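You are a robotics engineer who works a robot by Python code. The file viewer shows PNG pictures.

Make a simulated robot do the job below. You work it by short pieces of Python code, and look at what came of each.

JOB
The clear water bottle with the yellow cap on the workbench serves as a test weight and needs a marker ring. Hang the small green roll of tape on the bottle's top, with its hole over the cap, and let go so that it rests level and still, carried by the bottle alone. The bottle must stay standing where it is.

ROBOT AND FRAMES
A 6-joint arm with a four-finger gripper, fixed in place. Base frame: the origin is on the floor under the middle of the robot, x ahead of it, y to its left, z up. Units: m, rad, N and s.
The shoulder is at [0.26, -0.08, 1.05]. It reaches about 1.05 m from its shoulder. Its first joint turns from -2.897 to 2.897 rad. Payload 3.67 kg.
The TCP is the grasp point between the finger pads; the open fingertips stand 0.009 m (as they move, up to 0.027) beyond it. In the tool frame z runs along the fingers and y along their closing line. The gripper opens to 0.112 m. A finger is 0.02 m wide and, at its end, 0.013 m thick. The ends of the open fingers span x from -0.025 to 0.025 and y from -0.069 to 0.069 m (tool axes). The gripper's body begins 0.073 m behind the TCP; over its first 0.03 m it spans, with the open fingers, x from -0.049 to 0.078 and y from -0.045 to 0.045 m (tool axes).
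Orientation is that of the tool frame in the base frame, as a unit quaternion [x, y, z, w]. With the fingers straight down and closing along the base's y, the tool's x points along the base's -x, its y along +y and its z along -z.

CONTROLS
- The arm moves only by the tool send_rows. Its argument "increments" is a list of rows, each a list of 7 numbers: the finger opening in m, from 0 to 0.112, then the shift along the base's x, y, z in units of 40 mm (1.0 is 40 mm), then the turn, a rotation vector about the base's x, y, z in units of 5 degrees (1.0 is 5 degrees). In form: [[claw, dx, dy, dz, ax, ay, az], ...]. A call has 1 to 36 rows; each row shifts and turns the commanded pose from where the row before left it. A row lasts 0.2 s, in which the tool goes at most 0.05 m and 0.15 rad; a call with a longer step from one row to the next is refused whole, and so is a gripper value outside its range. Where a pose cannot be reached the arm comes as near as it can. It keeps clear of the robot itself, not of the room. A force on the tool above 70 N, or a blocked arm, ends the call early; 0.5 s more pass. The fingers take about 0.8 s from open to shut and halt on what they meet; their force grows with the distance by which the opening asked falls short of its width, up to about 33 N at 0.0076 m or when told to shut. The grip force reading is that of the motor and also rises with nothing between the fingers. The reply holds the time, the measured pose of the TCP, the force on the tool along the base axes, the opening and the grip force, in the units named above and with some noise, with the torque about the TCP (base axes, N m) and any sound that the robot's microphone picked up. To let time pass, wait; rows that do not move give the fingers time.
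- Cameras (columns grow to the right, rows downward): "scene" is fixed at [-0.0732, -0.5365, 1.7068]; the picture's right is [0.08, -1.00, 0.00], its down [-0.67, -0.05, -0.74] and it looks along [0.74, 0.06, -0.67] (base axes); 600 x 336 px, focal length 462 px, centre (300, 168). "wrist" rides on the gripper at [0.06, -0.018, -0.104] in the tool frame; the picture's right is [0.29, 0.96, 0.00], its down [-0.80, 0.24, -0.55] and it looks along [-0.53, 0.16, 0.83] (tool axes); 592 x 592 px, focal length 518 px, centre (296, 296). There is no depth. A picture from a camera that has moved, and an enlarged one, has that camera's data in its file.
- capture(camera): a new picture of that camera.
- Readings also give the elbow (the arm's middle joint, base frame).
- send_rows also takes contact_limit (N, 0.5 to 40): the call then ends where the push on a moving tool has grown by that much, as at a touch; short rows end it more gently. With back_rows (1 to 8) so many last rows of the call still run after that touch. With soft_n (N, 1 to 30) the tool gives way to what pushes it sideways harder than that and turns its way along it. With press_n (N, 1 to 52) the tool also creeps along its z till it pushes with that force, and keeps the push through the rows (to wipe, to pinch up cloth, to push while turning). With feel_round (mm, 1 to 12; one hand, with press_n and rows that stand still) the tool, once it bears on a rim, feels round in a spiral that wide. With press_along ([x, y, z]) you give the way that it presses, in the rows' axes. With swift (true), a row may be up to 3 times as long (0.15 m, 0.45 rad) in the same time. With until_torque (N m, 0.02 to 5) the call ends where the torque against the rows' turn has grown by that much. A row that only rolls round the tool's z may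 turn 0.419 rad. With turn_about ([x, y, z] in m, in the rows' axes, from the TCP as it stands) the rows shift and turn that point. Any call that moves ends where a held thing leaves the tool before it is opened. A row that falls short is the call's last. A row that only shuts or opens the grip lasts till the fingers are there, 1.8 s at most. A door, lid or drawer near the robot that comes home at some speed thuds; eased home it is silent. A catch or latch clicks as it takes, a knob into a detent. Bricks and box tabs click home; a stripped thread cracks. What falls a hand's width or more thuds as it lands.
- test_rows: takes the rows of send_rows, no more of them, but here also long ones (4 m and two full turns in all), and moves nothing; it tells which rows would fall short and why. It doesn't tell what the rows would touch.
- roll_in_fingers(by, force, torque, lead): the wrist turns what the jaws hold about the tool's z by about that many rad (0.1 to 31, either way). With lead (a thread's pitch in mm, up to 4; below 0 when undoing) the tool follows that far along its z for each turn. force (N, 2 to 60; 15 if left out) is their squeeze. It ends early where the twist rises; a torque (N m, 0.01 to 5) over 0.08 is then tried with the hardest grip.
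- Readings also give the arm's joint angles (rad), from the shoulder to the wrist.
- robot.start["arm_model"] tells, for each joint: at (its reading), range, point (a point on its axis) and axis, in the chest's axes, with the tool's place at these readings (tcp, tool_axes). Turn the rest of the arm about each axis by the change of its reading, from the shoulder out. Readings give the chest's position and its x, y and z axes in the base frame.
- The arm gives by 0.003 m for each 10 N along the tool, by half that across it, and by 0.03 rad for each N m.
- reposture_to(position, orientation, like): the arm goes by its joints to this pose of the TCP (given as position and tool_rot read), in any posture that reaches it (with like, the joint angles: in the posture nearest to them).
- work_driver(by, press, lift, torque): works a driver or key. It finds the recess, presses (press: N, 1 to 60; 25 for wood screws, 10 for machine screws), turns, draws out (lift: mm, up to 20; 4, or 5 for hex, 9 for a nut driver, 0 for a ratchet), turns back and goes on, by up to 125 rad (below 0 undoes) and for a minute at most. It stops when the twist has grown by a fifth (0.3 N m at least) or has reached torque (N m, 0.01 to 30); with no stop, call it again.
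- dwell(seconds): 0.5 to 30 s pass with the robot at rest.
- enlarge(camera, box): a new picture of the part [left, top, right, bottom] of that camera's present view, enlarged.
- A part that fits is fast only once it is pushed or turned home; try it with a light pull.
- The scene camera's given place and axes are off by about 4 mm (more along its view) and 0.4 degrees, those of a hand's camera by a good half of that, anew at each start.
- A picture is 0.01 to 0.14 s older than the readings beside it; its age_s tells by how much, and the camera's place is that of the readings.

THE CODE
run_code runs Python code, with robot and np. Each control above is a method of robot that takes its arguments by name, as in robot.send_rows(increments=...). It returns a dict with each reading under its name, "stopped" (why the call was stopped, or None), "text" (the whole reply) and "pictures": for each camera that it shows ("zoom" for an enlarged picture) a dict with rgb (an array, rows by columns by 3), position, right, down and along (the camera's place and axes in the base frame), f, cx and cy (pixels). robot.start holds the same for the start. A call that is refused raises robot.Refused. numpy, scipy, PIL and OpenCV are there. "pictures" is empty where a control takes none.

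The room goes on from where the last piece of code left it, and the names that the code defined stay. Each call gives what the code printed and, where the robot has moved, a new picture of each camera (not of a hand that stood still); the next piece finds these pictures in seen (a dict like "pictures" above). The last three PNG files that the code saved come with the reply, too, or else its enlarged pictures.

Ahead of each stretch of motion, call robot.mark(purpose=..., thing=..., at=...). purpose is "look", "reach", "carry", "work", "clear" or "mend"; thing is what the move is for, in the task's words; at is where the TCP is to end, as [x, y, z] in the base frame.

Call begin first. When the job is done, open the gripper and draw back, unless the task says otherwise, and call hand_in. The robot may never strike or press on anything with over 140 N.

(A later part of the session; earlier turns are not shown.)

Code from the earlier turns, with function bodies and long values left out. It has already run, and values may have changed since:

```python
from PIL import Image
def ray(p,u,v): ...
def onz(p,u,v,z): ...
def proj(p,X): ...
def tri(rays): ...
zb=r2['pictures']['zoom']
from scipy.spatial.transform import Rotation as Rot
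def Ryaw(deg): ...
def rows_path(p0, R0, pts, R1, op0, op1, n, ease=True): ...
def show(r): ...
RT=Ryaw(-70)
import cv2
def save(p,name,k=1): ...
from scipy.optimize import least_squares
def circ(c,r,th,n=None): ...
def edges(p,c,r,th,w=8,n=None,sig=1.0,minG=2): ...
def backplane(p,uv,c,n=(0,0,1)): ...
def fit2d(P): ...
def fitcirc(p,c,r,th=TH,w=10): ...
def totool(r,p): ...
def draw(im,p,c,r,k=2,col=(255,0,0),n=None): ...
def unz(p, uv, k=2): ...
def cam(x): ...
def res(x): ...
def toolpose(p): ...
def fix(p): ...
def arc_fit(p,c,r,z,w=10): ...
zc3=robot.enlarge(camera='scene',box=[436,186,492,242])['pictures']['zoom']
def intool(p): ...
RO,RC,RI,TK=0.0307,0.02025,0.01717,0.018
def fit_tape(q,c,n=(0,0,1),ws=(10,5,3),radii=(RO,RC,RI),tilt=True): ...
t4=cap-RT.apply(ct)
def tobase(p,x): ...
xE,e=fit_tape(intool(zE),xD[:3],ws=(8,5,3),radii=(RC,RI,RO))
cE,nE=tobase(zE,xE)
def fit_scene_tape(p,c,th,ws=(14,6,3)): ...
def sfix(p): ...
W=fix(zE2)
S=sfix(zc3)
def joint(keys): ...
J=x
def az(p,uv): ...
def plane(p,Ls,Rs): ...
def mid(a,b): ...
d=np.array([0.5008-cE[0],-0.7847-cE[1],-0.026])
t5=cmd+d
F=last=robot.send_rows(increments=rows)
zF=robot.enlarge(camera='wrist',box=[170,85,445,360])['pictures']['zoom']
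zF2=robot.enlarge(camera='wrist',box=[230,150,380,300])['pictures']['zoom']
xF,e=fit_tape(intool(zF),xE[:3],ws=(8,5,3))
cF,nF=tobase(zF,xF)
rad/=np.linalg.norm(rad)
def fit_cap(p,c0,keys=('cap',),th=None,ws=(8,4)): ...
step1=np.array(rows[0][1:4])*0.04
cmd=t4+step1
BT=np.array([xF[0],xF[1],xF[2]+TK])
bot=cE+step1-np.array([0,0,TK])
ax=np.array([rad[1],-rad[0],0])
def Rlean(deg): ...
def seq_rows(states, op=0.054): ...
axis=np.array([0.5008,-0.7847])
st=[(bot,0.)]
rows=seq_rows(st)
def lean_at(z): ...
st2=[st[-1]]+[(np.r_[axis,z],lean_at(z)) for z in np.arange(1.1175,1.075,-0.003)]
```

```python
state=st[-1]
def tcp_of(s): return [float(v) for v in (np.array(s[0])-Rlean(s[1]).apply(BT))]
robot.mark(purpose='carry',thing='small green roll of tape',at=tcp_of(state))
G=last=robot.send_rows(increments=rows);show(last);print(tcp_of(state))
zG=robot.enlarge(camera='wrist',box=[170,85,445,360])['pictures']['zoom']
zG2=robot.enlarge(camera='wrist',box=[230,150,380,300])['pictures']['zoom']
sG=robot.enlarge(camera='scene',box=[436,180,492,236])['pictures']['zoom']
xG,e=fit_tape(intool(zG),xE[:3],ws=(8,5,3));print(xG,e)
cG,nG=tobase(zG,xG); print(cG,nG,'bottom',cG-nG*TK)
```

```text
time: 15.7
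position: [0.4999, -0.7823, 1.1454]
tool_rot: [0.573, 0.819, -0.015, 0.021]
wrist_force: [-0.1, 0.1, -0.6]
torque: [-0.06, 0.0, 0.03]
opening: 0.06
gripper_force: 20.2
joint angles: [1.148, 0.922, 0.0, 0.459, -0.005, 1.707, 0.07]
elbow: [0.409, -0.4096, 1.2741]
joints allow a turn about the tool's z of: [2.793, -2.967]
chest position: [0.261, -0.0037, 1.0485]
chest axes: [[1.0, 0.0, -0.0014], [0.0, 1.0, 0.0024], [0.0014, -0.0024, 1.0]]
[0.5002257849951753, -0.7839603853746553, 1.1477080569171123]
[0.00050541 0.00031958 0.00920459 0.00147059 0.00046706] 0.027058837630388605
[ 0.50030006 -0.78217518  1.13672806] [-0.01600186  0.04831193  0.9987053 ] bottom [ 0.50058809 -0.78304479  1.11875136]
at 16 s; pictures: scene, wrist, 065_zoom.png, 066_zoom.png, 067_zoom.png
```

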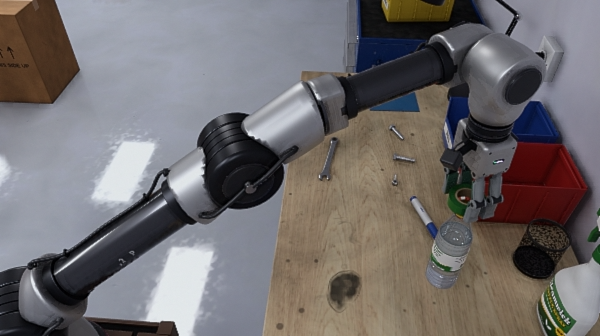

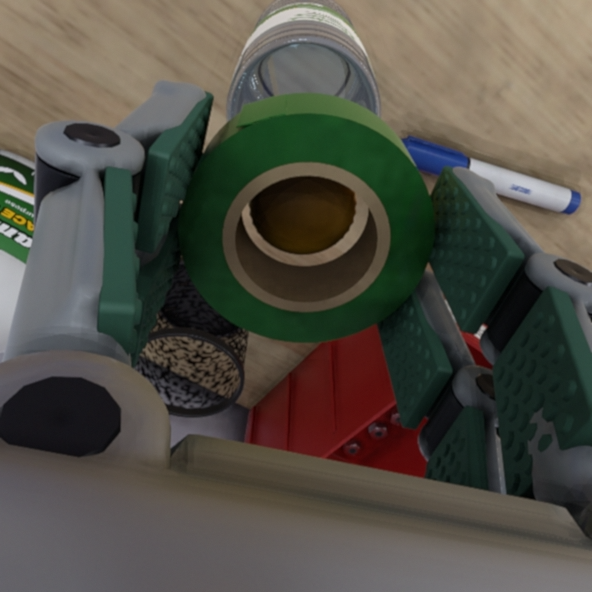

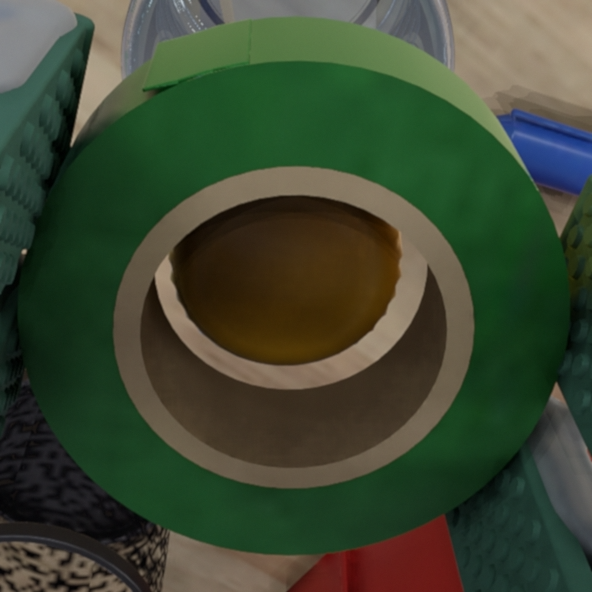

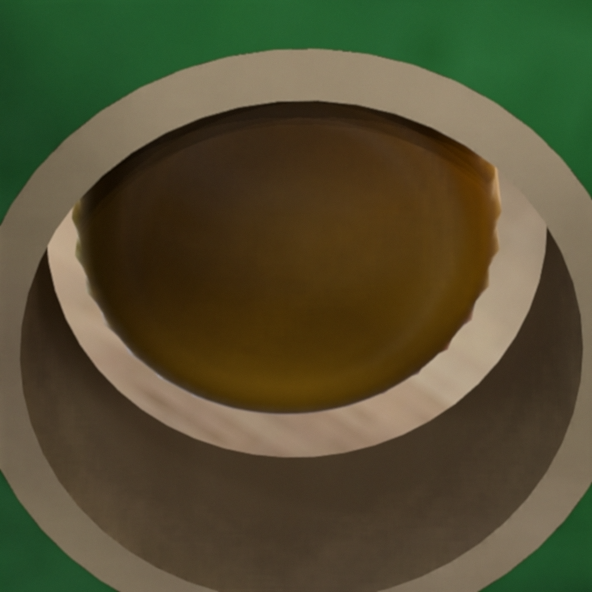

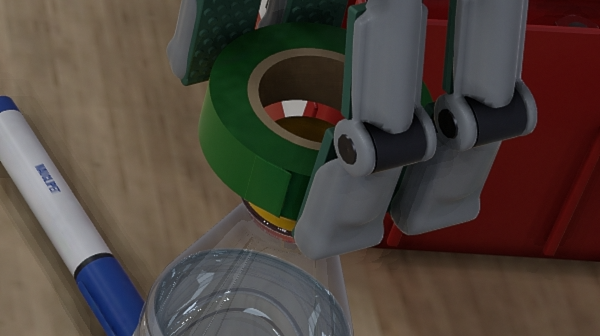

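```python
WG=fix(zG2)
tipsG=np.array([(72,214),(76,252),(88,291),(108,326),(499,205),(498,247),(489,285),(472,320),(447,350),(418,373)],float)
tipsE=np.array([(267,650),(270,710),(288,770),(960,640),(957,700),(942,760)])/2
for z in (1.111,1.112,1.113,1.114):
    print('E',z,np.round(fit2d(backplane(W,tipsE,[0,0,z]))[0],5))
botG=cG-nG*TK
for z in (1.109,1.110,1.111,1.112,1.113,1.114):
    x,e=fit2d(backplane(WG,tipsG,[0,0,z])); print('G',z,np.round(x,5),round(e,3),'rel',np.round((np.r_[x[:2],z]-botG)*1000,2))
# scene: tape top with tilt
def fit_scene_tape2(p,c,n,th,ws=(10,5,3)):
    c=np.array(c,float); al=(c-p['position']); al/=np.linalg.norm(al); e1=np.cross(al,[0,0,1]); e1/=np.linalg.norm(e1); e2=np.cross(al,e1)
    for w in ws:
        Es=[edges(p,c,r,th,w,n=n) for r in (RC,RI)]
        f=lambda x:np.concatenate([(np.linalg.norm(backplane(p,E,c+x[0]*e1+x[1]*e2,n)-(c+x[0]*e1+x[1]*e2),axis=1)-r)*1000 for E,r in zip(Es,(RC,RI))])
        s=least_squares(f,[0,0],loss='cauchy',f_scale=0.1,x_scale=1e-3); c=c+s.x[0]*e1+s.x[1]*e2
    return c,np.median(abs(s.fun))
SG=sfix(sG)
cs,e=fit_scene_tape2(SG,cG,nG,np.radians(np.linspace(0,170,70)),ws=(7,4,3)); print('scene tape top',cs,e,cs-cG)
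im=np.array(Image.fromarray(sG['rgb']).resize((1800,1008),Image.BICUBIC))
for r in (RO,RC,RI): draw(im,SG,cs,r,3,n=nG)
draw(im,SG,np.r_[J[:2],1.0952],0.01642,3,(0,255,255)); draw(im,SG,np.r_[J[:2],1.114],0.0150,3,(0,255,255))
save(im[0:800,550:1400],'o.png')
```

```text
E 1.111 [ 0.50124 -0.78512  0.01561]
E 1.112 [ 0.50092 -0.78473  0.01551]
E 1.113 [ 0.50059 -0.78434  0.01542]
E 1.114 [ 0.50027 -0.78395  0.01532]
G 1.109 [ 0.5024  -0.78666  0.01569] 0.047 rel [ 1.81 -3.62 -9.75]
G 1.11 [ 0.5021  -0.78625  0.01557] 0.046 rel [ 1.51 -3.21 -8.75]
G 1.111 [ 0.50179 -0.78584  0.01546] 0.046 rel [ 1.2  -2.8  -7.75]
G 1.112 [ 0.50149 -0.78543  0.01534] 0.046 rel [ 0.9  -2.39 -6.75]
G 1.113 [ 0.50118 -0.78502  0.01523] 0.045 rel [ 0.6  -1.98 -5.75]
G 1.114 [ 0.50088 -0.78461  0.01511] 0.045 rel [ 0.29 -1.57 -4.75]
scene tape top [ 0.50052427 -0.78168008  1.13674106] 0.052197335115806986 [2.24208721e-04 4.95092312e-04 1.30025133e-05]
at 16 s; pictures: o.png
```

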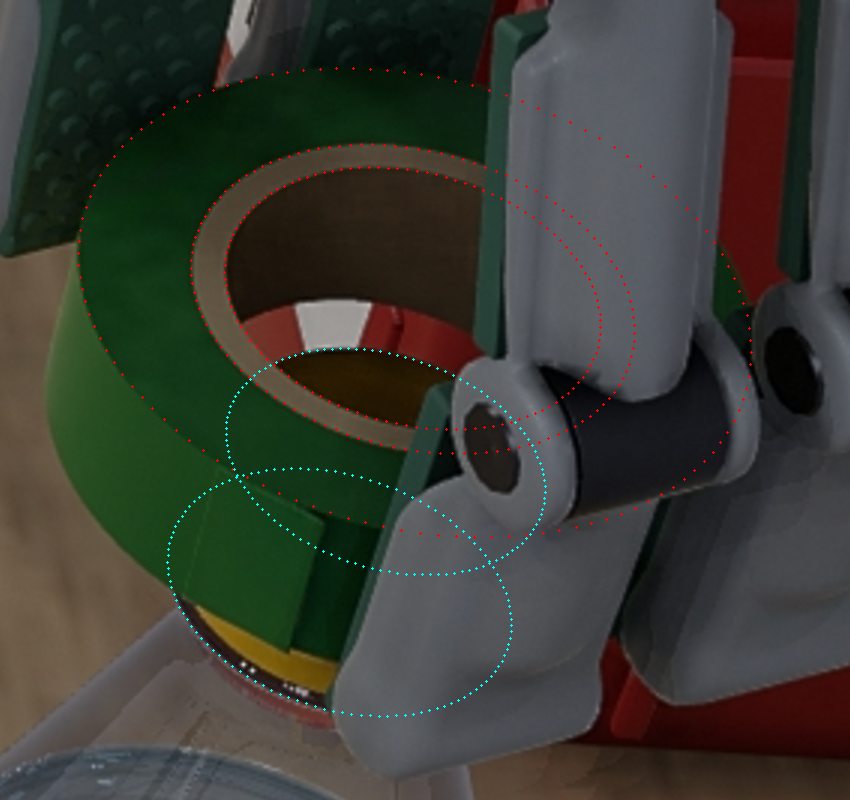

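```python
axis2=axis+np.array([0.0010,-0.00245])
zs=[1.1195,1.1175,1.1145,1.1115,1.1085,1.1055,1.1025]
st=[state]+[(np.r_[axis+(axis2-axis)*(0.7 if i==0 else 1),z],lean_at(z)) for i,z in enumerate(zs)]
rows=seq_rows(st); t=robot.test_rows(increments=rows)['text']; print(t)
assert 'every row' in t
robot.mark(purpose='carry',thing='small green roll of tape',at=tcp_of(st[-1]))
H=last=robot.send_rows(increments=rows,contact_limit=3);show(last);print(last['stopped'],tcp_of(st[-1]))
state=st[-1]
zH=robot.enlarge(camera='wrist',box=[170,85,445,360])['pictures']['zoom']
zH2=robot.enlarge(camera='wrist',box=[230,160,380,310])['pictures']['zoom']
sH=robot.enlarge(camera='scene',box=[436,186,492,242])['pictures']['zoom']
xH,e=fit_tape(intool(zH),xE[:3],ws=(8,5,3));print(xH,e)
cH,nH=tobase(zH,xH); print(cH,nH,'bottom',cH-nH*TK)
```

```text
every row is in reach
time: 18.2
position: [0.4993, -0.7857, 1.1262]
tool_rot: [0.573, 0.819, -0.004, 0.009]
wrist_force: [0.2, -0.3, -0.6]
torque: [-0.01, -0.04, -0.02]
opening: 0.06
gripper_force: 18.6
joint angles: [1.15, 0.976, 0.0, 0.401, 0.002, 1.744, 0.07]
elbow: [0.4108, -0.4206, 1.2558]
joints allow a turn about the tool's z of: [2.793, -2.967]
chest position: [0.261, -0.0036, 1.0485]
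chest axes: [[1.0, 0.0, -0.0013], [0.0, 1.0, 0.0023], [0.0013, -0.0023, 1.0]]
None [0.5015217605202509, -0.7872731042296326, 1.129722463922488]
[0.00048315 0.00032472 0.00923537 0.00114924 0.00112016] 0.027567393077510688
[ 0.50037874 -0.78564204  1.11819517] [-0.00914041  0.01645459  0.99982412] bottom [ 0.50054327 -0.78593822  1.10019834]
at 18 s; pictures: scene, wrist, 071_zoom.png, 072_zoom.png, 073_zoom.png
```

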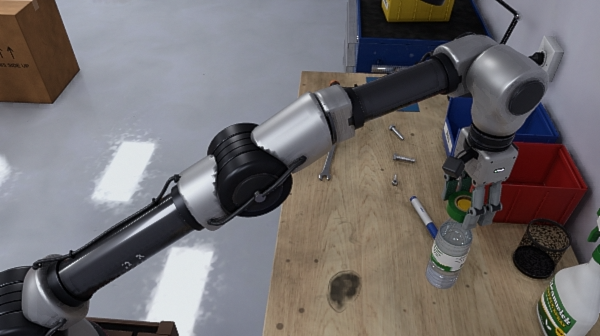

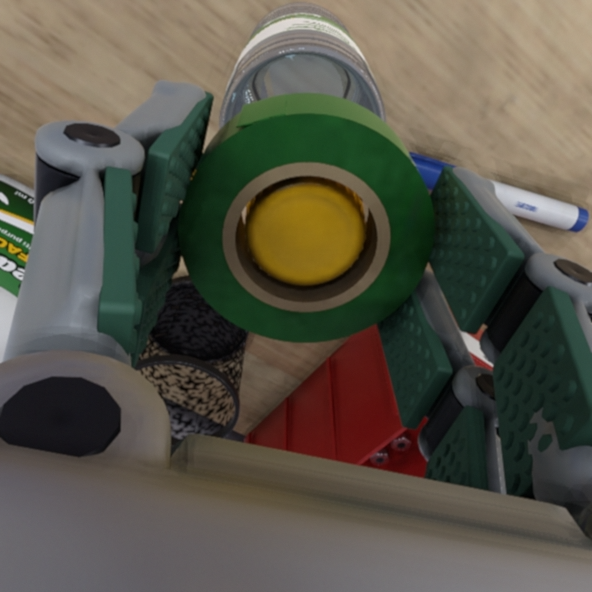

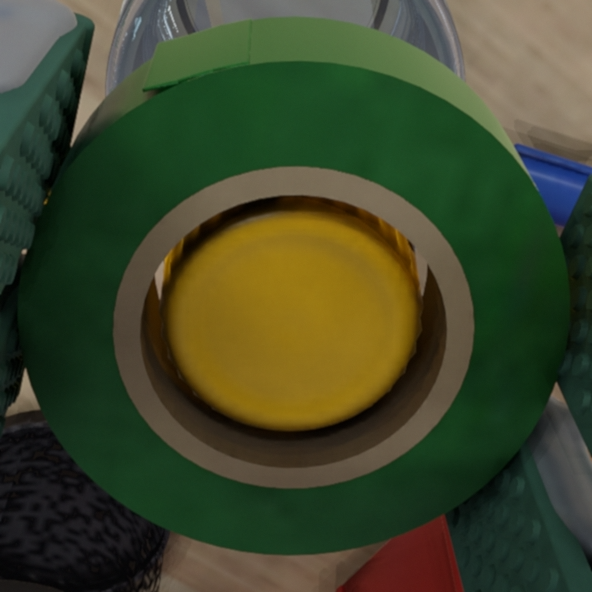

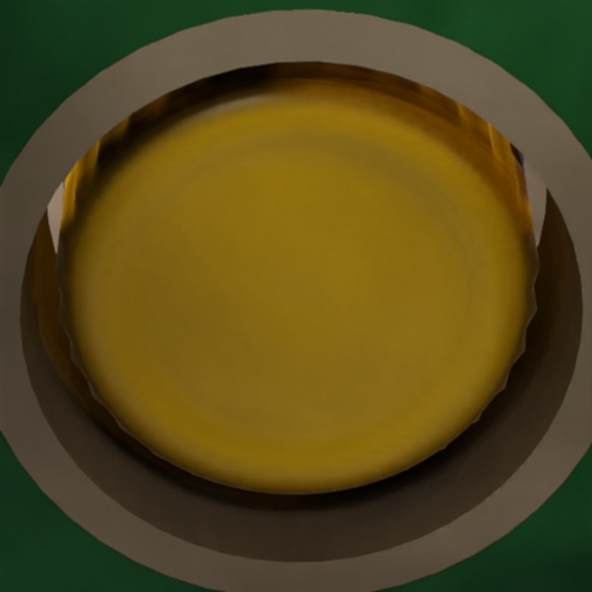

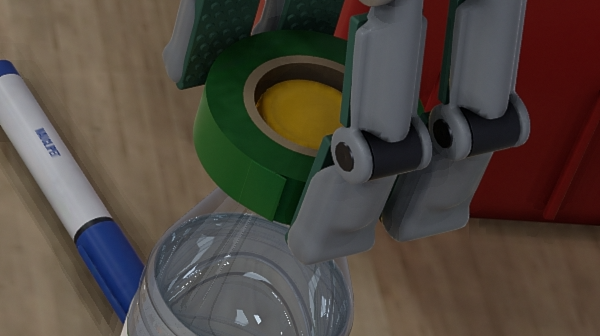

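```python
WH=fix(zH2); botH=cH-nH*TK
tipsH=np.array([(57,272),(60,315),(71,356),(92,395),(539,266),(537,308),(527,349),(507,388),(480,421)],float)
for z in (1.110,1.111,1.112,1.113,1.114):
    x,e=fit2d(backplane(WH,tipsH,[0,0,z])); print('H',z,np.round(x,5),round(e,3),'rel',np.round((np.r_[x[:2],z]-botH)*1000,2), 'lat',round(((x[:2]-botH[:2])@[0.396,0.918])*1000,2))
SH=sfix(sH)
cs,e=fit_scene_tape2(SH,cH,nH,np.radians(np.linspace(0,170,70)),ws=(7,4,3)); print('scene tape top',cs,e,cs-cH)
print('scene lateral',((J[:2]-(cs-nH*TK)[:2])@[0.396,0.918])*1000)
a=zc3['rgb'].astype(np.float32).mean(2); b=sH['rgb'].astype(np.float32).mean(2)
res_=cv2.matchTemplate(b[215:336,120:300],a[235:325,135:280],cv2.TM_CCOEFF_NORMED); print('bottle shift px',np.array(cv2.minMaxLoc(res_)[3])-[15,20],res_.max())
im=np.array(Image.fromarray(np.clip(zH2['rgb']*1.7,0,255).astype(np.uint8)).resize((1184,1184),Image.BICUBIC))
for u in tipsH: cv2.circle(im,(int(u[0]*2),int(u[1]*2)),2,(255,0,0),-1)
save(im,'w.png')
```

```text
H 1.11 [ 0.5015  -0.78727  0.01568] 0.018 rel [ 0.96 -1.33  9.8 ] lat -0.84
H 1.111 [ 0.50117 -0.78685  0.01555] 0.018 rel [ 0.62 -0.91 10.8 ] lat -0.59
H 1.112 [ 0.50083 -0.78643  0.01542] 0.017 rel [ 0.29 -0.5  11.8 ] lat -0.34
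H 1.113 [ 0.5005  -0.78602  0.01529] 0.017 rel [-0.04 -0.08 12.8 ] lat -0.09
H 1.114 [ 0.50016 -0.7856   0.01515] 0.017 rel [-0.38  0.34 13.8 ] lat 0.16
scene tape top [ 0.50113071 -0.78454528  1.11846553] 0.056120054942404574 [0.00075197 0.00109676 0.00027036]
scene lateral -0.020832550989809948
bottle shift px [0 0] 0.9207341
at 18 s; pictures: w.png
```

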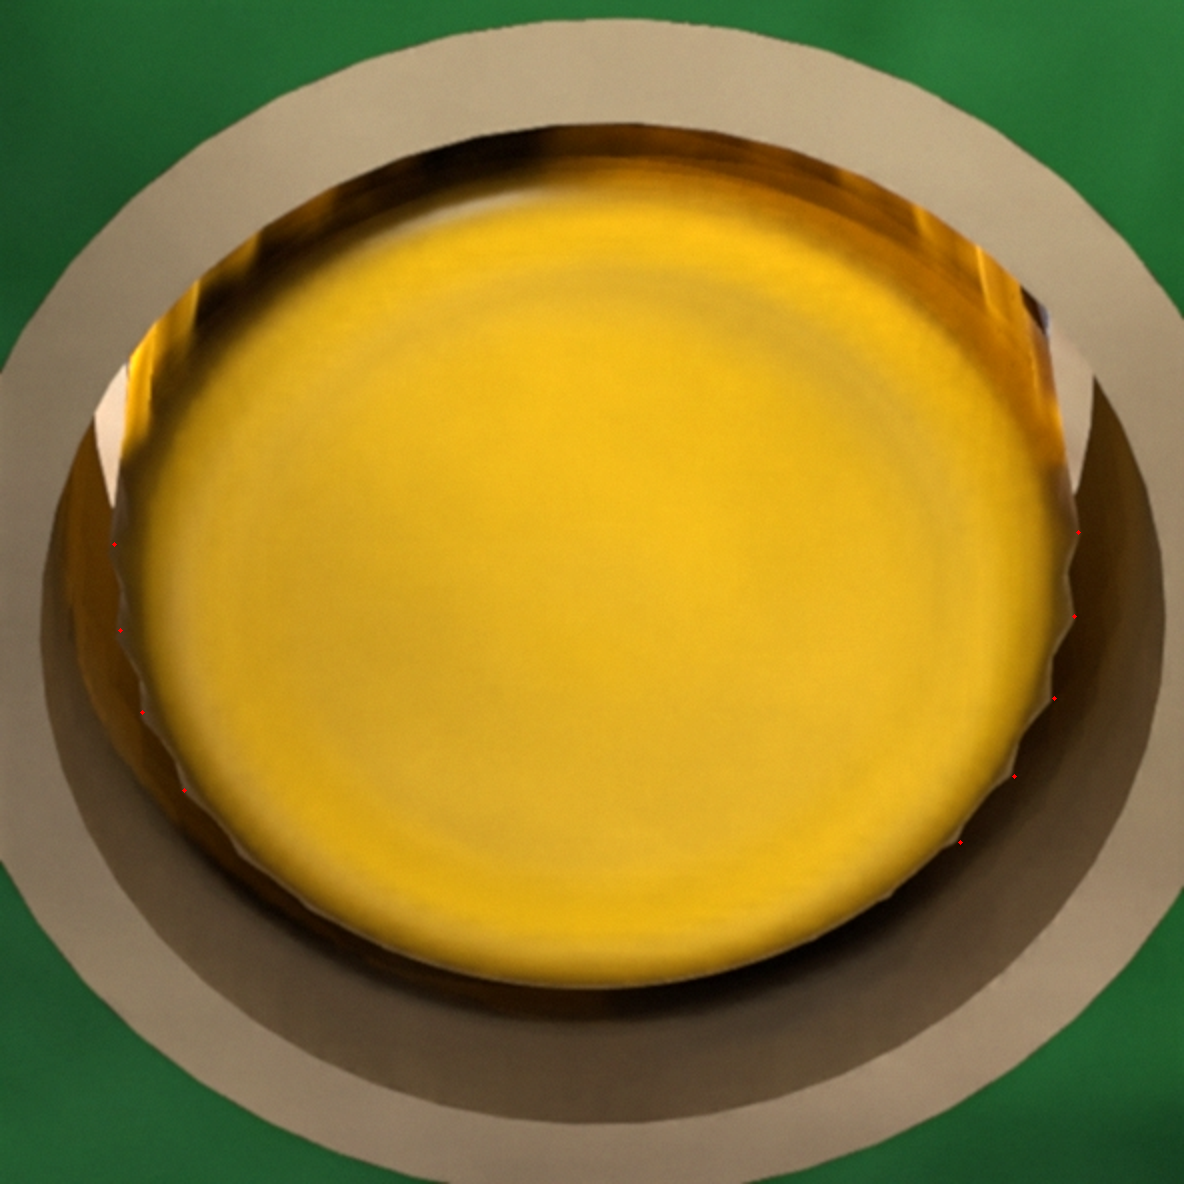

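```python
sil=np.array([(676,410),(684,455),(690,490),(472,343),(436,371),(400,400)])/2
zz=np.linspace(1.03,1.10,300)
rad_s=[np.array([np.linalg.norm(onz(S,u,v,z)[:2]-J[:2]) for z in zz]) for u,v in sil]
s=least_squares(lambda x:[1000*np.min(r-(RI+(x[0]-zz)*x[1])) for r in rad_s],[1.082,0.45],x_scale=[1e-3,0.05]); print('seat z',s.x,s.fun)
axis3=axis2+np.array([0.0001,-0.0002])
zs=list(np.arange(1.1005,1.0895,-0.002))+list(np.arange(1.0890,1.0745,-0.00125))
st=[state]+[(np.r_[axis3,z],lean_at(z)) for z in zs]
rows=seq_rows(st); t=robot.test_rows(increments=rows)['text']; print(len(rows),t)
assert 'every row' in t
robot.mark(purpose='carry',thing='small green roll of tape',at=tcp_of((np.r_[axis3,s.x[0]+0.002],0)))
I=last=robot.send_rows(increments=rows,contact_limit=2);show(last);print(last['stopped'])
zI=robot.enlarge(camera='wrist',box=[170,85,445,360])['pictures']['zoom']
sI=robot.enlarge(camera='scene',box=[436,186,492,242])['pictures']['zoom']
xI,e=fit_tape(intool(zI),xE[:3],ws=(8,5,3),radii=(RO,RC));print(xI,e)
cI,nI=tobase(zI,xI); print(cI,nI,'bottom',cI-nI*TK)
```

```text
seat z [1.07503418 0.38551588] [ 0.11342028 -0.10739607 -0.31492647 -0.07960034  0.14251651  0.2459861 ]
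18 every row is in reach
time: 22.0
position: [0.5002, -0.7879, 1.1012]
tool_rot: [0.573, 0.82, 0.0, -0.003]
wrist_force: [0.3, 0.9, 0.4]
torque: [0.03, 0.01, 0.01]
opening: 0.06
gripper_force: 19.8
joint angles: [1.15, 0.972, 0.0, 0.476, -0.002, 1.695, 0.07]
elbow: [0.4137, -0.4207, 1.2551]
joints allow a turn about the tool's z of: [2.793, -2.967]
chest position: [0.261, -0.0035, 1.0485]
chest axes: [[1.0, 0.0, -0.0013], [0.0, 1.0, 0.0022], [0.0013, -0.0022, 1.0]]
None
[0.00047549 0.0003333  0.0092326  0.00046673 0.00243457] 0.03146376081413285
[ 0.50026937 -0.78553421  1.0930186 ] [ 0.00141996 -0.00361864  0.99999552] bottom [ 0.50024381 -0.78546908  1.07501868]
at 22 s; pictures: scene, wrist, 077_zoom.png, 078_zoom.png
```

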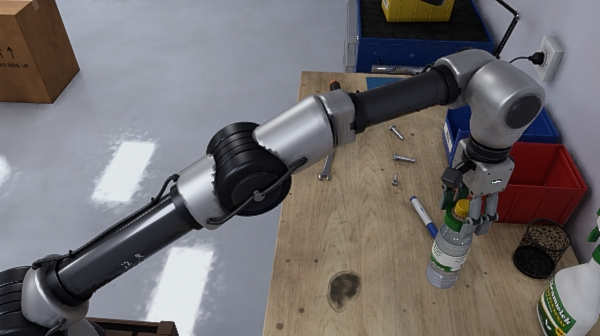

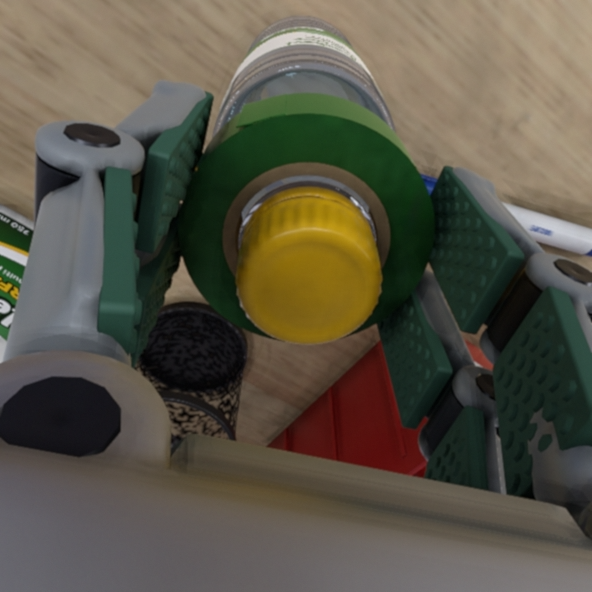

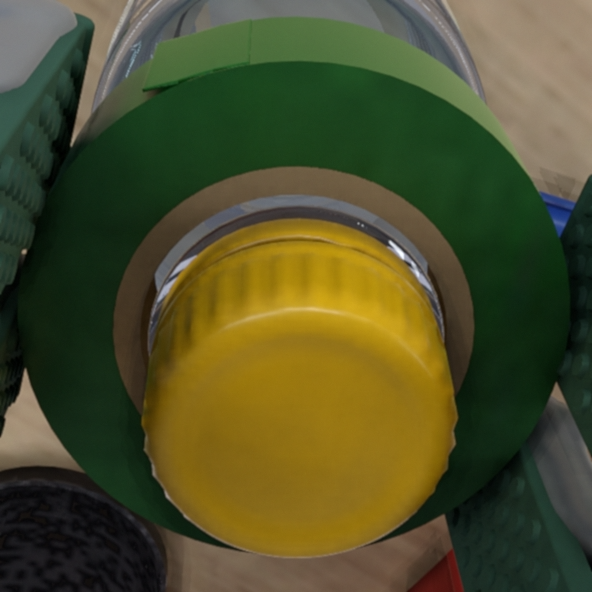

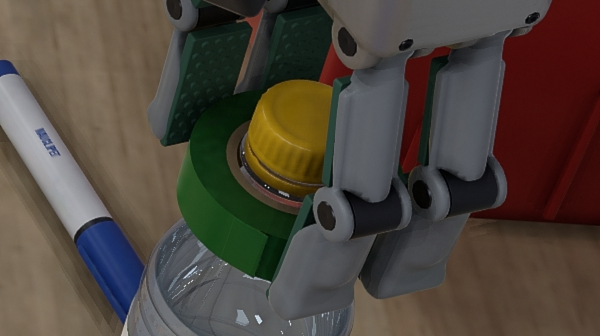

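```python
state=st[-1]
robot.mark(purpose='carry',thing='small green roll of tape',at=tcp_of((state[0]-[0,0,0.002],0)))
K=last=robot.send_rows(increments=[[0.054,0,0,-0.0006/0.04,0,0,0]]*9,contact_limit=1.5);show(last);print(last['stopped'])
zK=robot.enlarge(camera='wrist',box=[170,85,445,360])['pictures']['zoom']
sK=robot.enlarge(camera='scene',box=[436,186,492,242])['pictures']['zoom']
xK,e=fit_tape(intool(zK),xE[:3],ws=(8,5,3),radii=(RO,RC));print(xK,e)
cK,nK=tobase(zK,xK); print(cK,nK,'bottom',cK-nK*TK)
```

```text
time: 23.2
position: [0.5008, -0.7863, 1.1016]
tool_rot: [0.573, 0.82, 0.0, -0.003]
wrist_force: [-0.1, -0.4, 0.5]
torque: [0.01, 0.01, -0.01]
opening: 0.06
gripper_force: 19.2
joint angles: [1.15, 0.965, 0.0, 0.492, -0.003, 1.686, 0.07]
elbow: [0.4125, -0.4199, 1.2595]
joints allow a turn about the tool's z of: [2.793, -2.967]
chest position: [0.261, -0.0037, 1.0485]
chest axes: [[1.0, 0.0, -0.0014], [0.0, 1.0, 0.0024], [0.0014, -0.0024, 1.0]]
stopped in row 3: the force on the tool changed by as much as was asked; the commanded pose now lies on the row's line, as far along as the tool got
stopped in row 3: the force on the tool changed by as much as was asked; the commanded pose now lies on the row's line, as far along as the tool got
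[ 0.00046535  0.0003349   0.00926076 -0.00076914  0.0025029 ] 0.032147123436257474
[ 0.5014982  -0.78603579  1.0923931 ] [1.72567524e-03 1.91666460e-04 1.00000192e+00] bottom [ 0.50146714 -0.78603924  1.07439307]
at 23 s; pictures: scene, wrist, 081_zoom.png, 082_zoom.png
```

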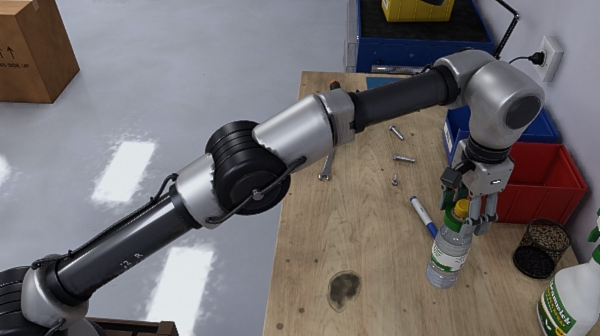

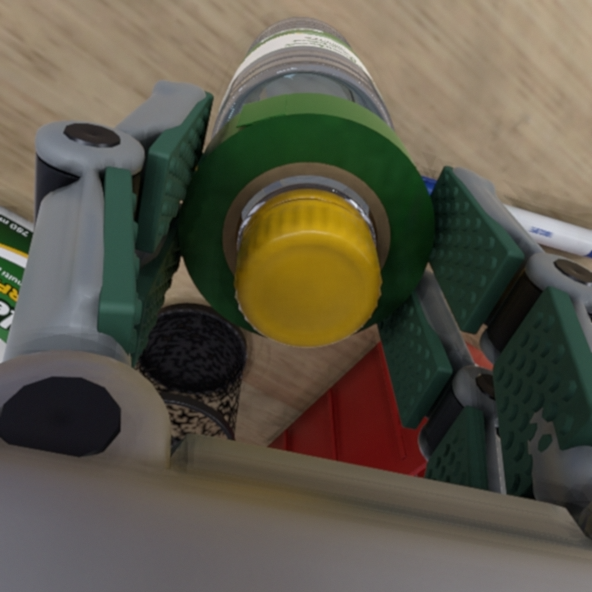

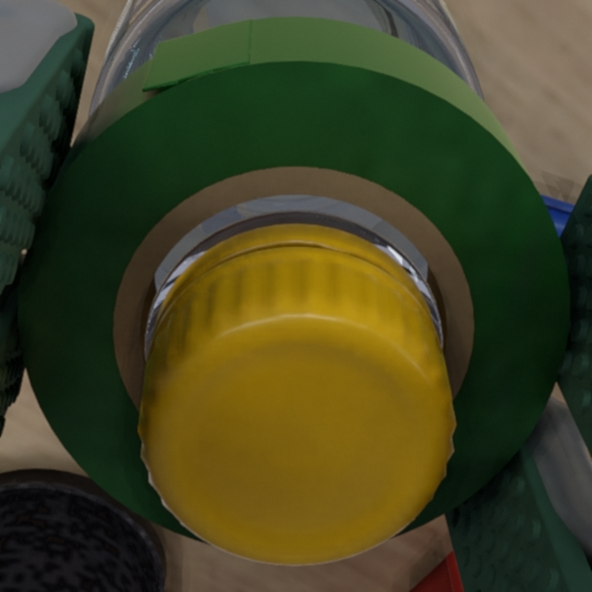

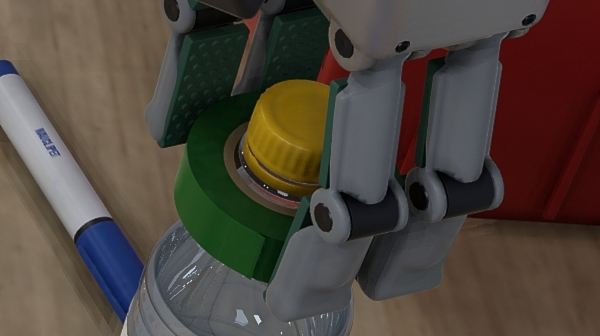

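```python
d=robot.dwell(seconds=0.8); print(d['text'])
p0=np.array(d['position'])
t6=p0+np.array([0,0,0.085])-rad*0.11
out=rows_path(p0,RT,[p0+[0,0,0.035]-rad*0.022,t6],RT,0.09,0.09,7)
print(np.round(np.cumsum(np.array(out)[:,1:4],0)*0.04,3))
print(robot.test_rows(increments=[[0.09,0,0,0,0,0,0]]+out)['text'])
```

```text
time: 24.0
position: [0.5008, -0.7863, 1.1016]
tool_rot: [0.573, 0.82, 0.0, -0.003]
wrist_force: [-0.7, 0.0, -0.8]
mean force: [-0.18, -0.61, -0.14]
torque: [0.0, 0.0, 0.0]
opening: 0.06
gripper_force: 19.5
joint angles: [1.15, 0.965, 0.0, 0.494, -0.003, 1.684, 0.07]
elbow: [0.4125, -0.4199, 1.2595]
chest position: [0.261, -0.0037, 1.0485]
chest axes: [[1.0, 0.0, -0.0014], [0.0, 1.0, 0.0024], [0.0014, -0.0024, 1.0]]
[[-0.002  0.005  0.007]
 [-0.006  0.018  0.022]
 [-0.013  0.037  0.04 ]
 [-0.02   0.059  0.056]
 [-0.028  0.081  0.07 ]
 [-0.033  0.097  0.081]
 [-0.036  0.104  0.085]]
every row is in reach
at 24 s; pictures: scene, wrist
```

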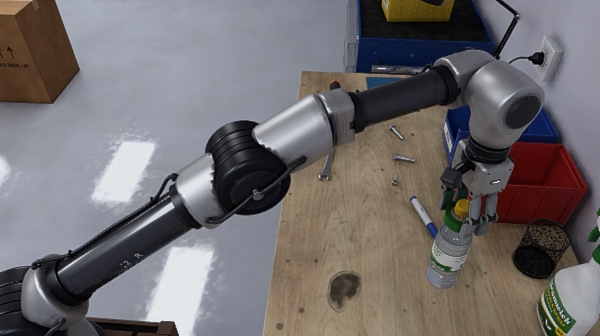

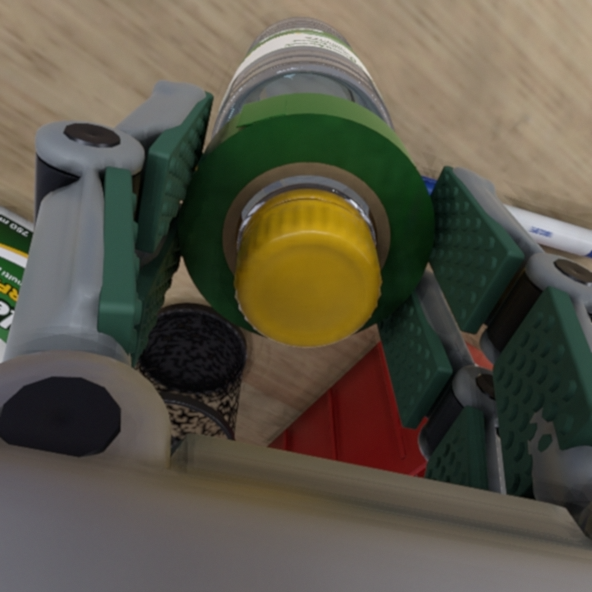

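```python
zK2=robot.enlarge(camera='wrist',box=[215,170,400,355])['pictures']['zoom']
save(np.clip(zK2['rgb']*1.5,0,255),'w.png',2)
cs,e=fit_scene_tape2(sfix(sK),cK,nK,np.radians(np.linspace(80,170,50)),ws=(8,4,3)); print('scene tape top',cs,e,cs-cK)
print('scene lateral',((J[:2]-cs[:2])@[0.396,0.918])*1000)
def shiftpx(p,box=(75,200,245,325)):
    a=zc3['rgb'].astype(np.float32); b=p['rgb'].astype(np.float32)
    ya=cv2.resize(a[...,1]-a[...,2],None,fx=4,fy=4,interpolation=cv2.INTER_CUBIC); yb=cv2.resize(b[...,1]-b[...,2],None,fx=4,fy=4,interpolation=cv2.INTER_CUBIC)
    t,bt,l,r=[v*4 for v in box]
    m=cv2.matchTemplate(yb[t-32:bt+32,l-32:r+32],ya[t:bt,l:r],cv2.TM_CCOEFF_NORMED); return (np.array(cv2.minMaxLoc(m)[3])-32)/4,m.max()
print('cap shift px (0.3 mm each)',shiftpx(sI),shiftpx(sK))
```

```text
scene tape top [ 0.50147824 -0.78469615  1.09183218] 0.03229876556468114 [-1.99591165e-05  1.33963438e-03 -5.60920336e-04]
scene lateral -0.22669140391138942
cap shift px (0.3 mm each) (array([-0.25, -1.  ]), np.float32(0.87760305)) (array([-1.75, -1.25]), np.float32(0.87791145))
at 24 s; pictures: w.png
```

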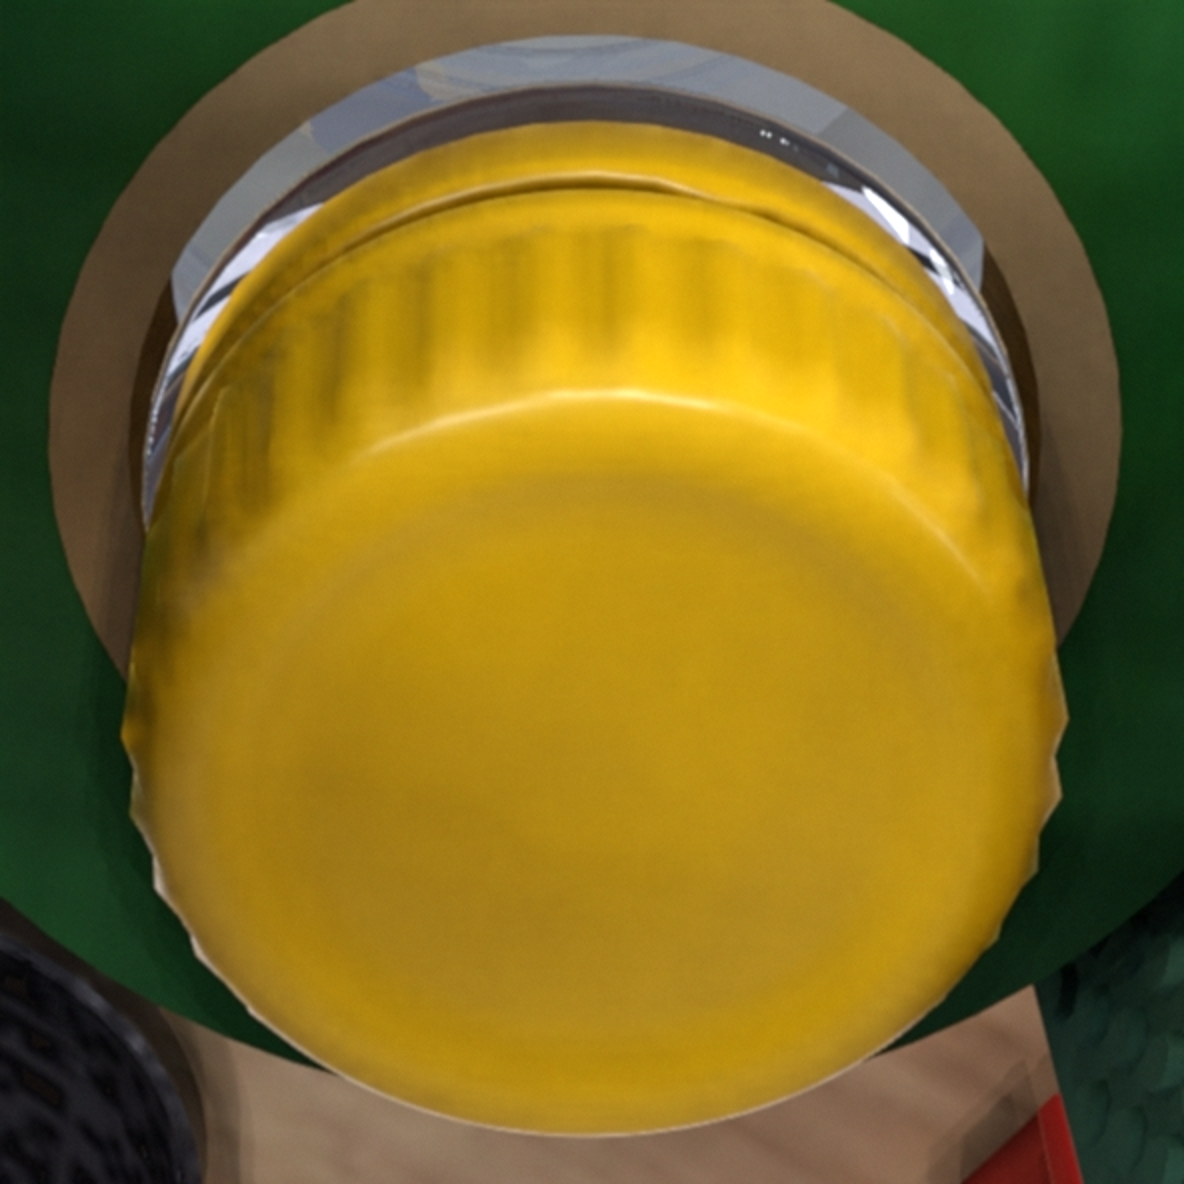

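```python
tipsK=np.array([(122,735),(132,810),(156,888),(193,950),(1069,718),(1062,795),(1038,868),(997,938),(945,1000)])/2
WK=fix(zK2); botK=cK-nK*TK
for z in (1.111,1.112,1.113,1.114):
    x,e=fit2d(backplane(WK,tipsK,[0,0,z])); print('K',z,np.round(x,5),round(e,3),'rel',np.round((np.r_[x[:2],z]-botK)*1000,2),'lat',round(((x[:2]-botK[:2])@[0.396,0.918])*1000,2))
```

```text
K 1.111 [ 0.50225 -0.78694  0.01572] 0.028 rel [ 0.78 -0.9  36.61] lat -0.51
K 1.112 [ 0.50184 -0.78643  0.01555] 0.028 rel [ 0.38 -0.39 37.61] lat -0.21
K 1.113 [ 0.50144 -0.78593  0.01538] 0.027 rel [-3.000e-02  1.100e-01  3.861e+01] lat 0.09
K 1.114 [ 0.50103 -0.78543  0.01521] 0.027 rel [-0.44  0.61 39.61] lat 0.39
at 24 s; pictures: none, as the robot has not moved
```

```python
robot.mark(purpose='clear',thing='small green roll of tape',at=[float(v) for v in t6])
L_=last=robot.send_rows(increments=[[0.09,0,0,0,0,0,0]]);show(last)
zL=robot.enlarge(camera='wrist',box=[170,85,445,360])['pictures']['zoom']
sL=robot.enlarge(camera='scene',box=[436,186,492,242])['pictures']['zoom']
xL,e=fit_tape(intool(zL),xK[:3],ws=(14,8,5,3),radii=(RO,RC));print(xL,e)
cL,nL=tobase(zL,xL); print(cL,nL,'tilt',np.degrees(np.hypot(*nL[:2])))
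```

```text
time: 24.8
position: [0.5, -0.7874, 1.1022]
tool_rot: [0.573, 0.819, 0.003, 0.0]
wrist_force: [-1.3, -0.3, 0.1]
mean force: [0.24, 0.42, 0.08]
torque: [0.01, -0.03, -0.04]
opening: 0.0902
gripper_force: 0.0
joint angles: [1.152, 0.97, 0.0, 0.48, 0.005, 1.691, 0.068]
elbow: [0.4087, -0.4186, 1.2564]
joints allow a turn about the tool's z of: [2.793, -2.967]
chest position: [0.261, -0.0037, 1.0485]
chest axes: [[1.0, 0.0, -0.0014], [0.0, 1.0, 0.0024], [0.0014, -0.0024, 1.0]]
[ 0.00098526  0.00024083  0.00951608  0.00865926 -0.0064626 ] 0.027290589393342418
[ 0.50060816 -0.78442409  1.09127415] [ 0.00553106 -0.00880803  1.00000429] tilt 0.5959145685376018
at 25 s; pictures: scene, wrist, 089_zoom.png, 090_zoom.png
```

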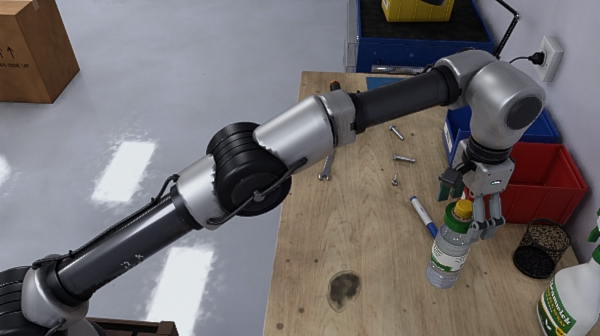

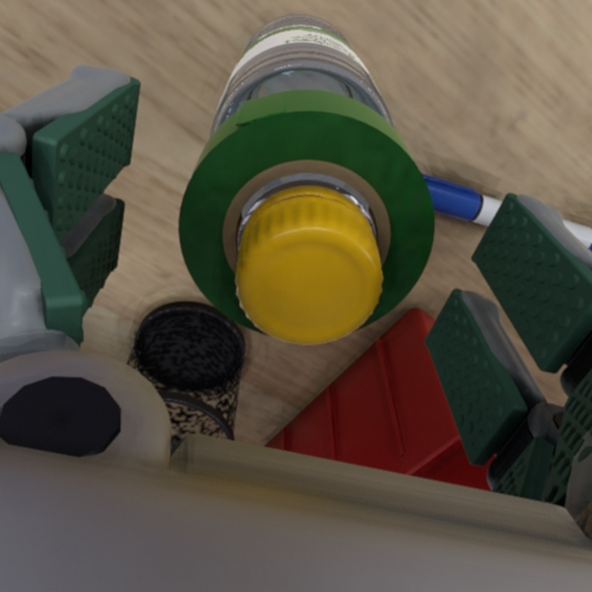

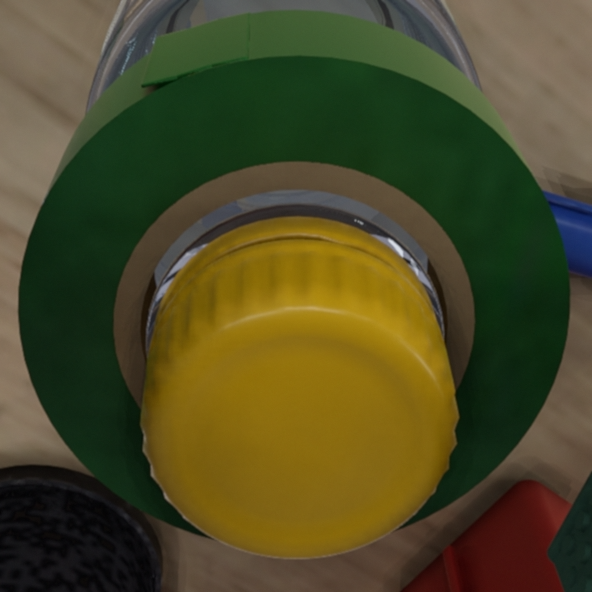

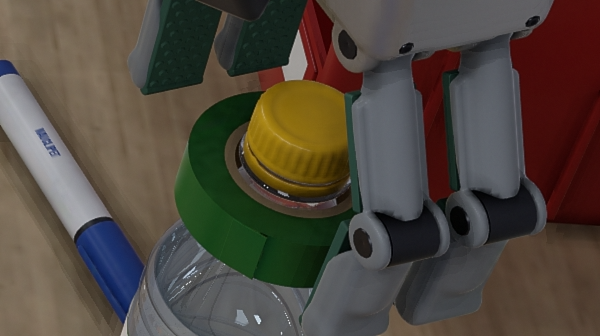

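```python
t=robot.test_rows(increments=out)['text']; print(t); assert 'every row' in t
robot.mark(purpose='clear',thing='small green roll of tape',at=[float(v) for v in t6])
M_=last=robot.send_rows(increments=out);show(last)
sM=robot.enlarge(camera='scene',box=[436,186,492,242])['pictures']['zoom']
robot.dwell(seconds=2)
sN=robot.enlarge(camera='scene',box=[436,186,492,242])['pictures']['zoom']
sO=robot.enlarge(camera='scene',box=[405,190,505,300])['pictures']['zoom']
thv=np.radians(np.linspace(80,270,70))
for p in (sL,sM,sN): print(fit_scene_tape2(sfix(p),cL,nL,thv,ws=(6,4,3)),shiftpx(p))
a=zb['rgb'].astype(np.float32).mean(2); b=sO['rgb'].astype(np.float32).mean(2)
m=cv2.matchTemplate(b[170:320,195:345],a[180:310,205:335],cv2.TM_CCOEFF_NORMED); print('bottle foot shift px',np.array(cv2.minMaxLoc(m)[3])-10,m.max())
```

```text
every row is in reach
time: 26.9
position: [0.4641, -0.6828, 1.1867]
tool_rot: [0.573, 0.819, 0.003, 0.0]
wrist_force: [0.4, 0.4, -0.6]
torque: [-0.02, -0.01, 0.0]
opening: 0.0902
gripper_force: 0.1
joint angles: [1.138, 0.545, 0.0, 1.042, 0.005, 1.557, 0.082]
elbow: [0.3671, -0.3109, 1.3925]
joints allow a turn about the tool's z of: [2.793, -2.967]
chest position: [0.261, -0.0032, 1.0485]
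chest axes: [[1.0, 0.0001, -0.0013], [-0.0001, 1.0, 0.0019], [0.0013, -0.0019, 1.0]]
(array([ 0.5012445 , -0.78491762,  1.09206567]), np.float64(0.0642068173492584)) (array([-0.5 , -0.75]), np.float32(0.94497883))
(array([ 0.50122888, -0.7849487 ,  1.09206358]), np.float64(0.06746336189564217)) (array([ 0. , -0.5]), np.float32(0.97191966))
(array([ 0.50122873, -0.78495018,  1.09206404]), np.float64(0.06783212693701503)) (array([ 0. , -0.5]), np.float32(0.9716203))
bottle foot shift px [0 0] 0.9945741
at 29 s; pictures: scene, wrist, 094_zoom.png, 096_zoom.png, 097_zoom.png
```

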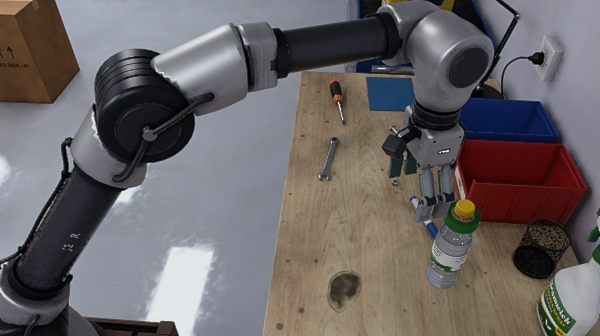

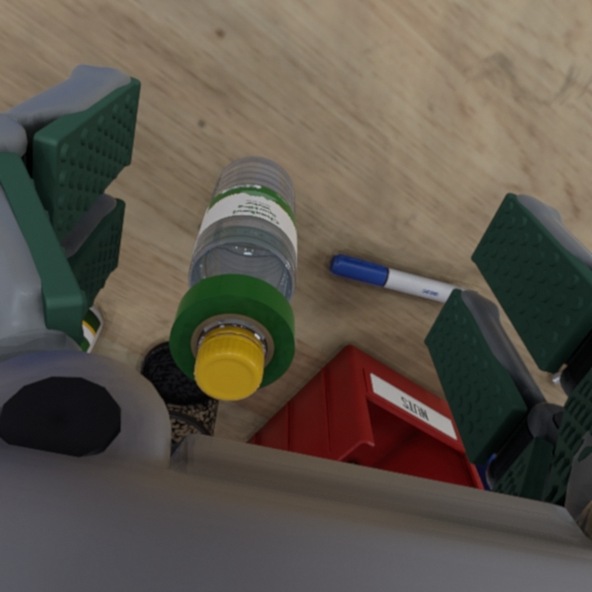

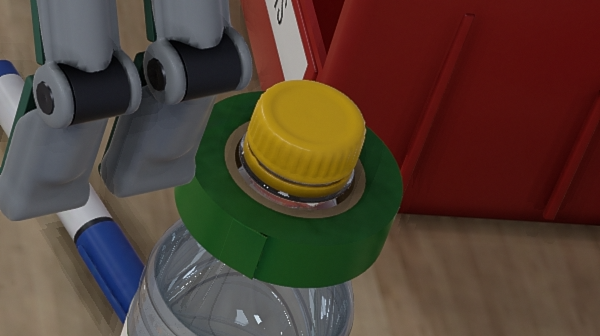

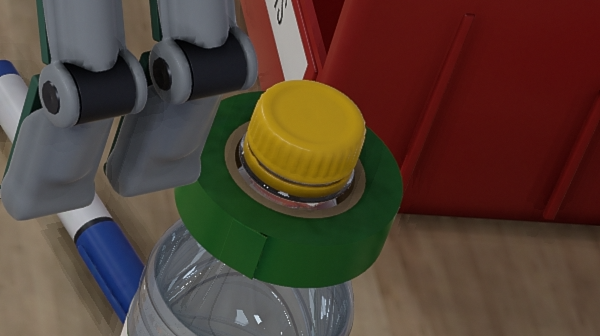

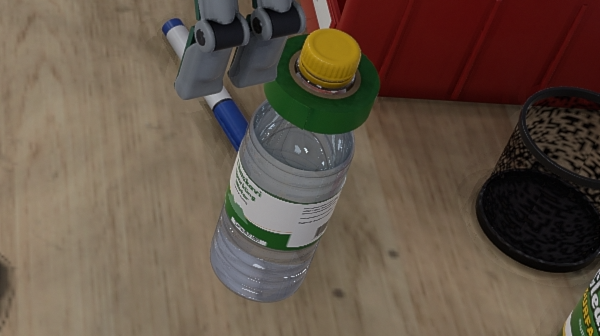

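Request:
hand_in()

```text
Handed in.
```

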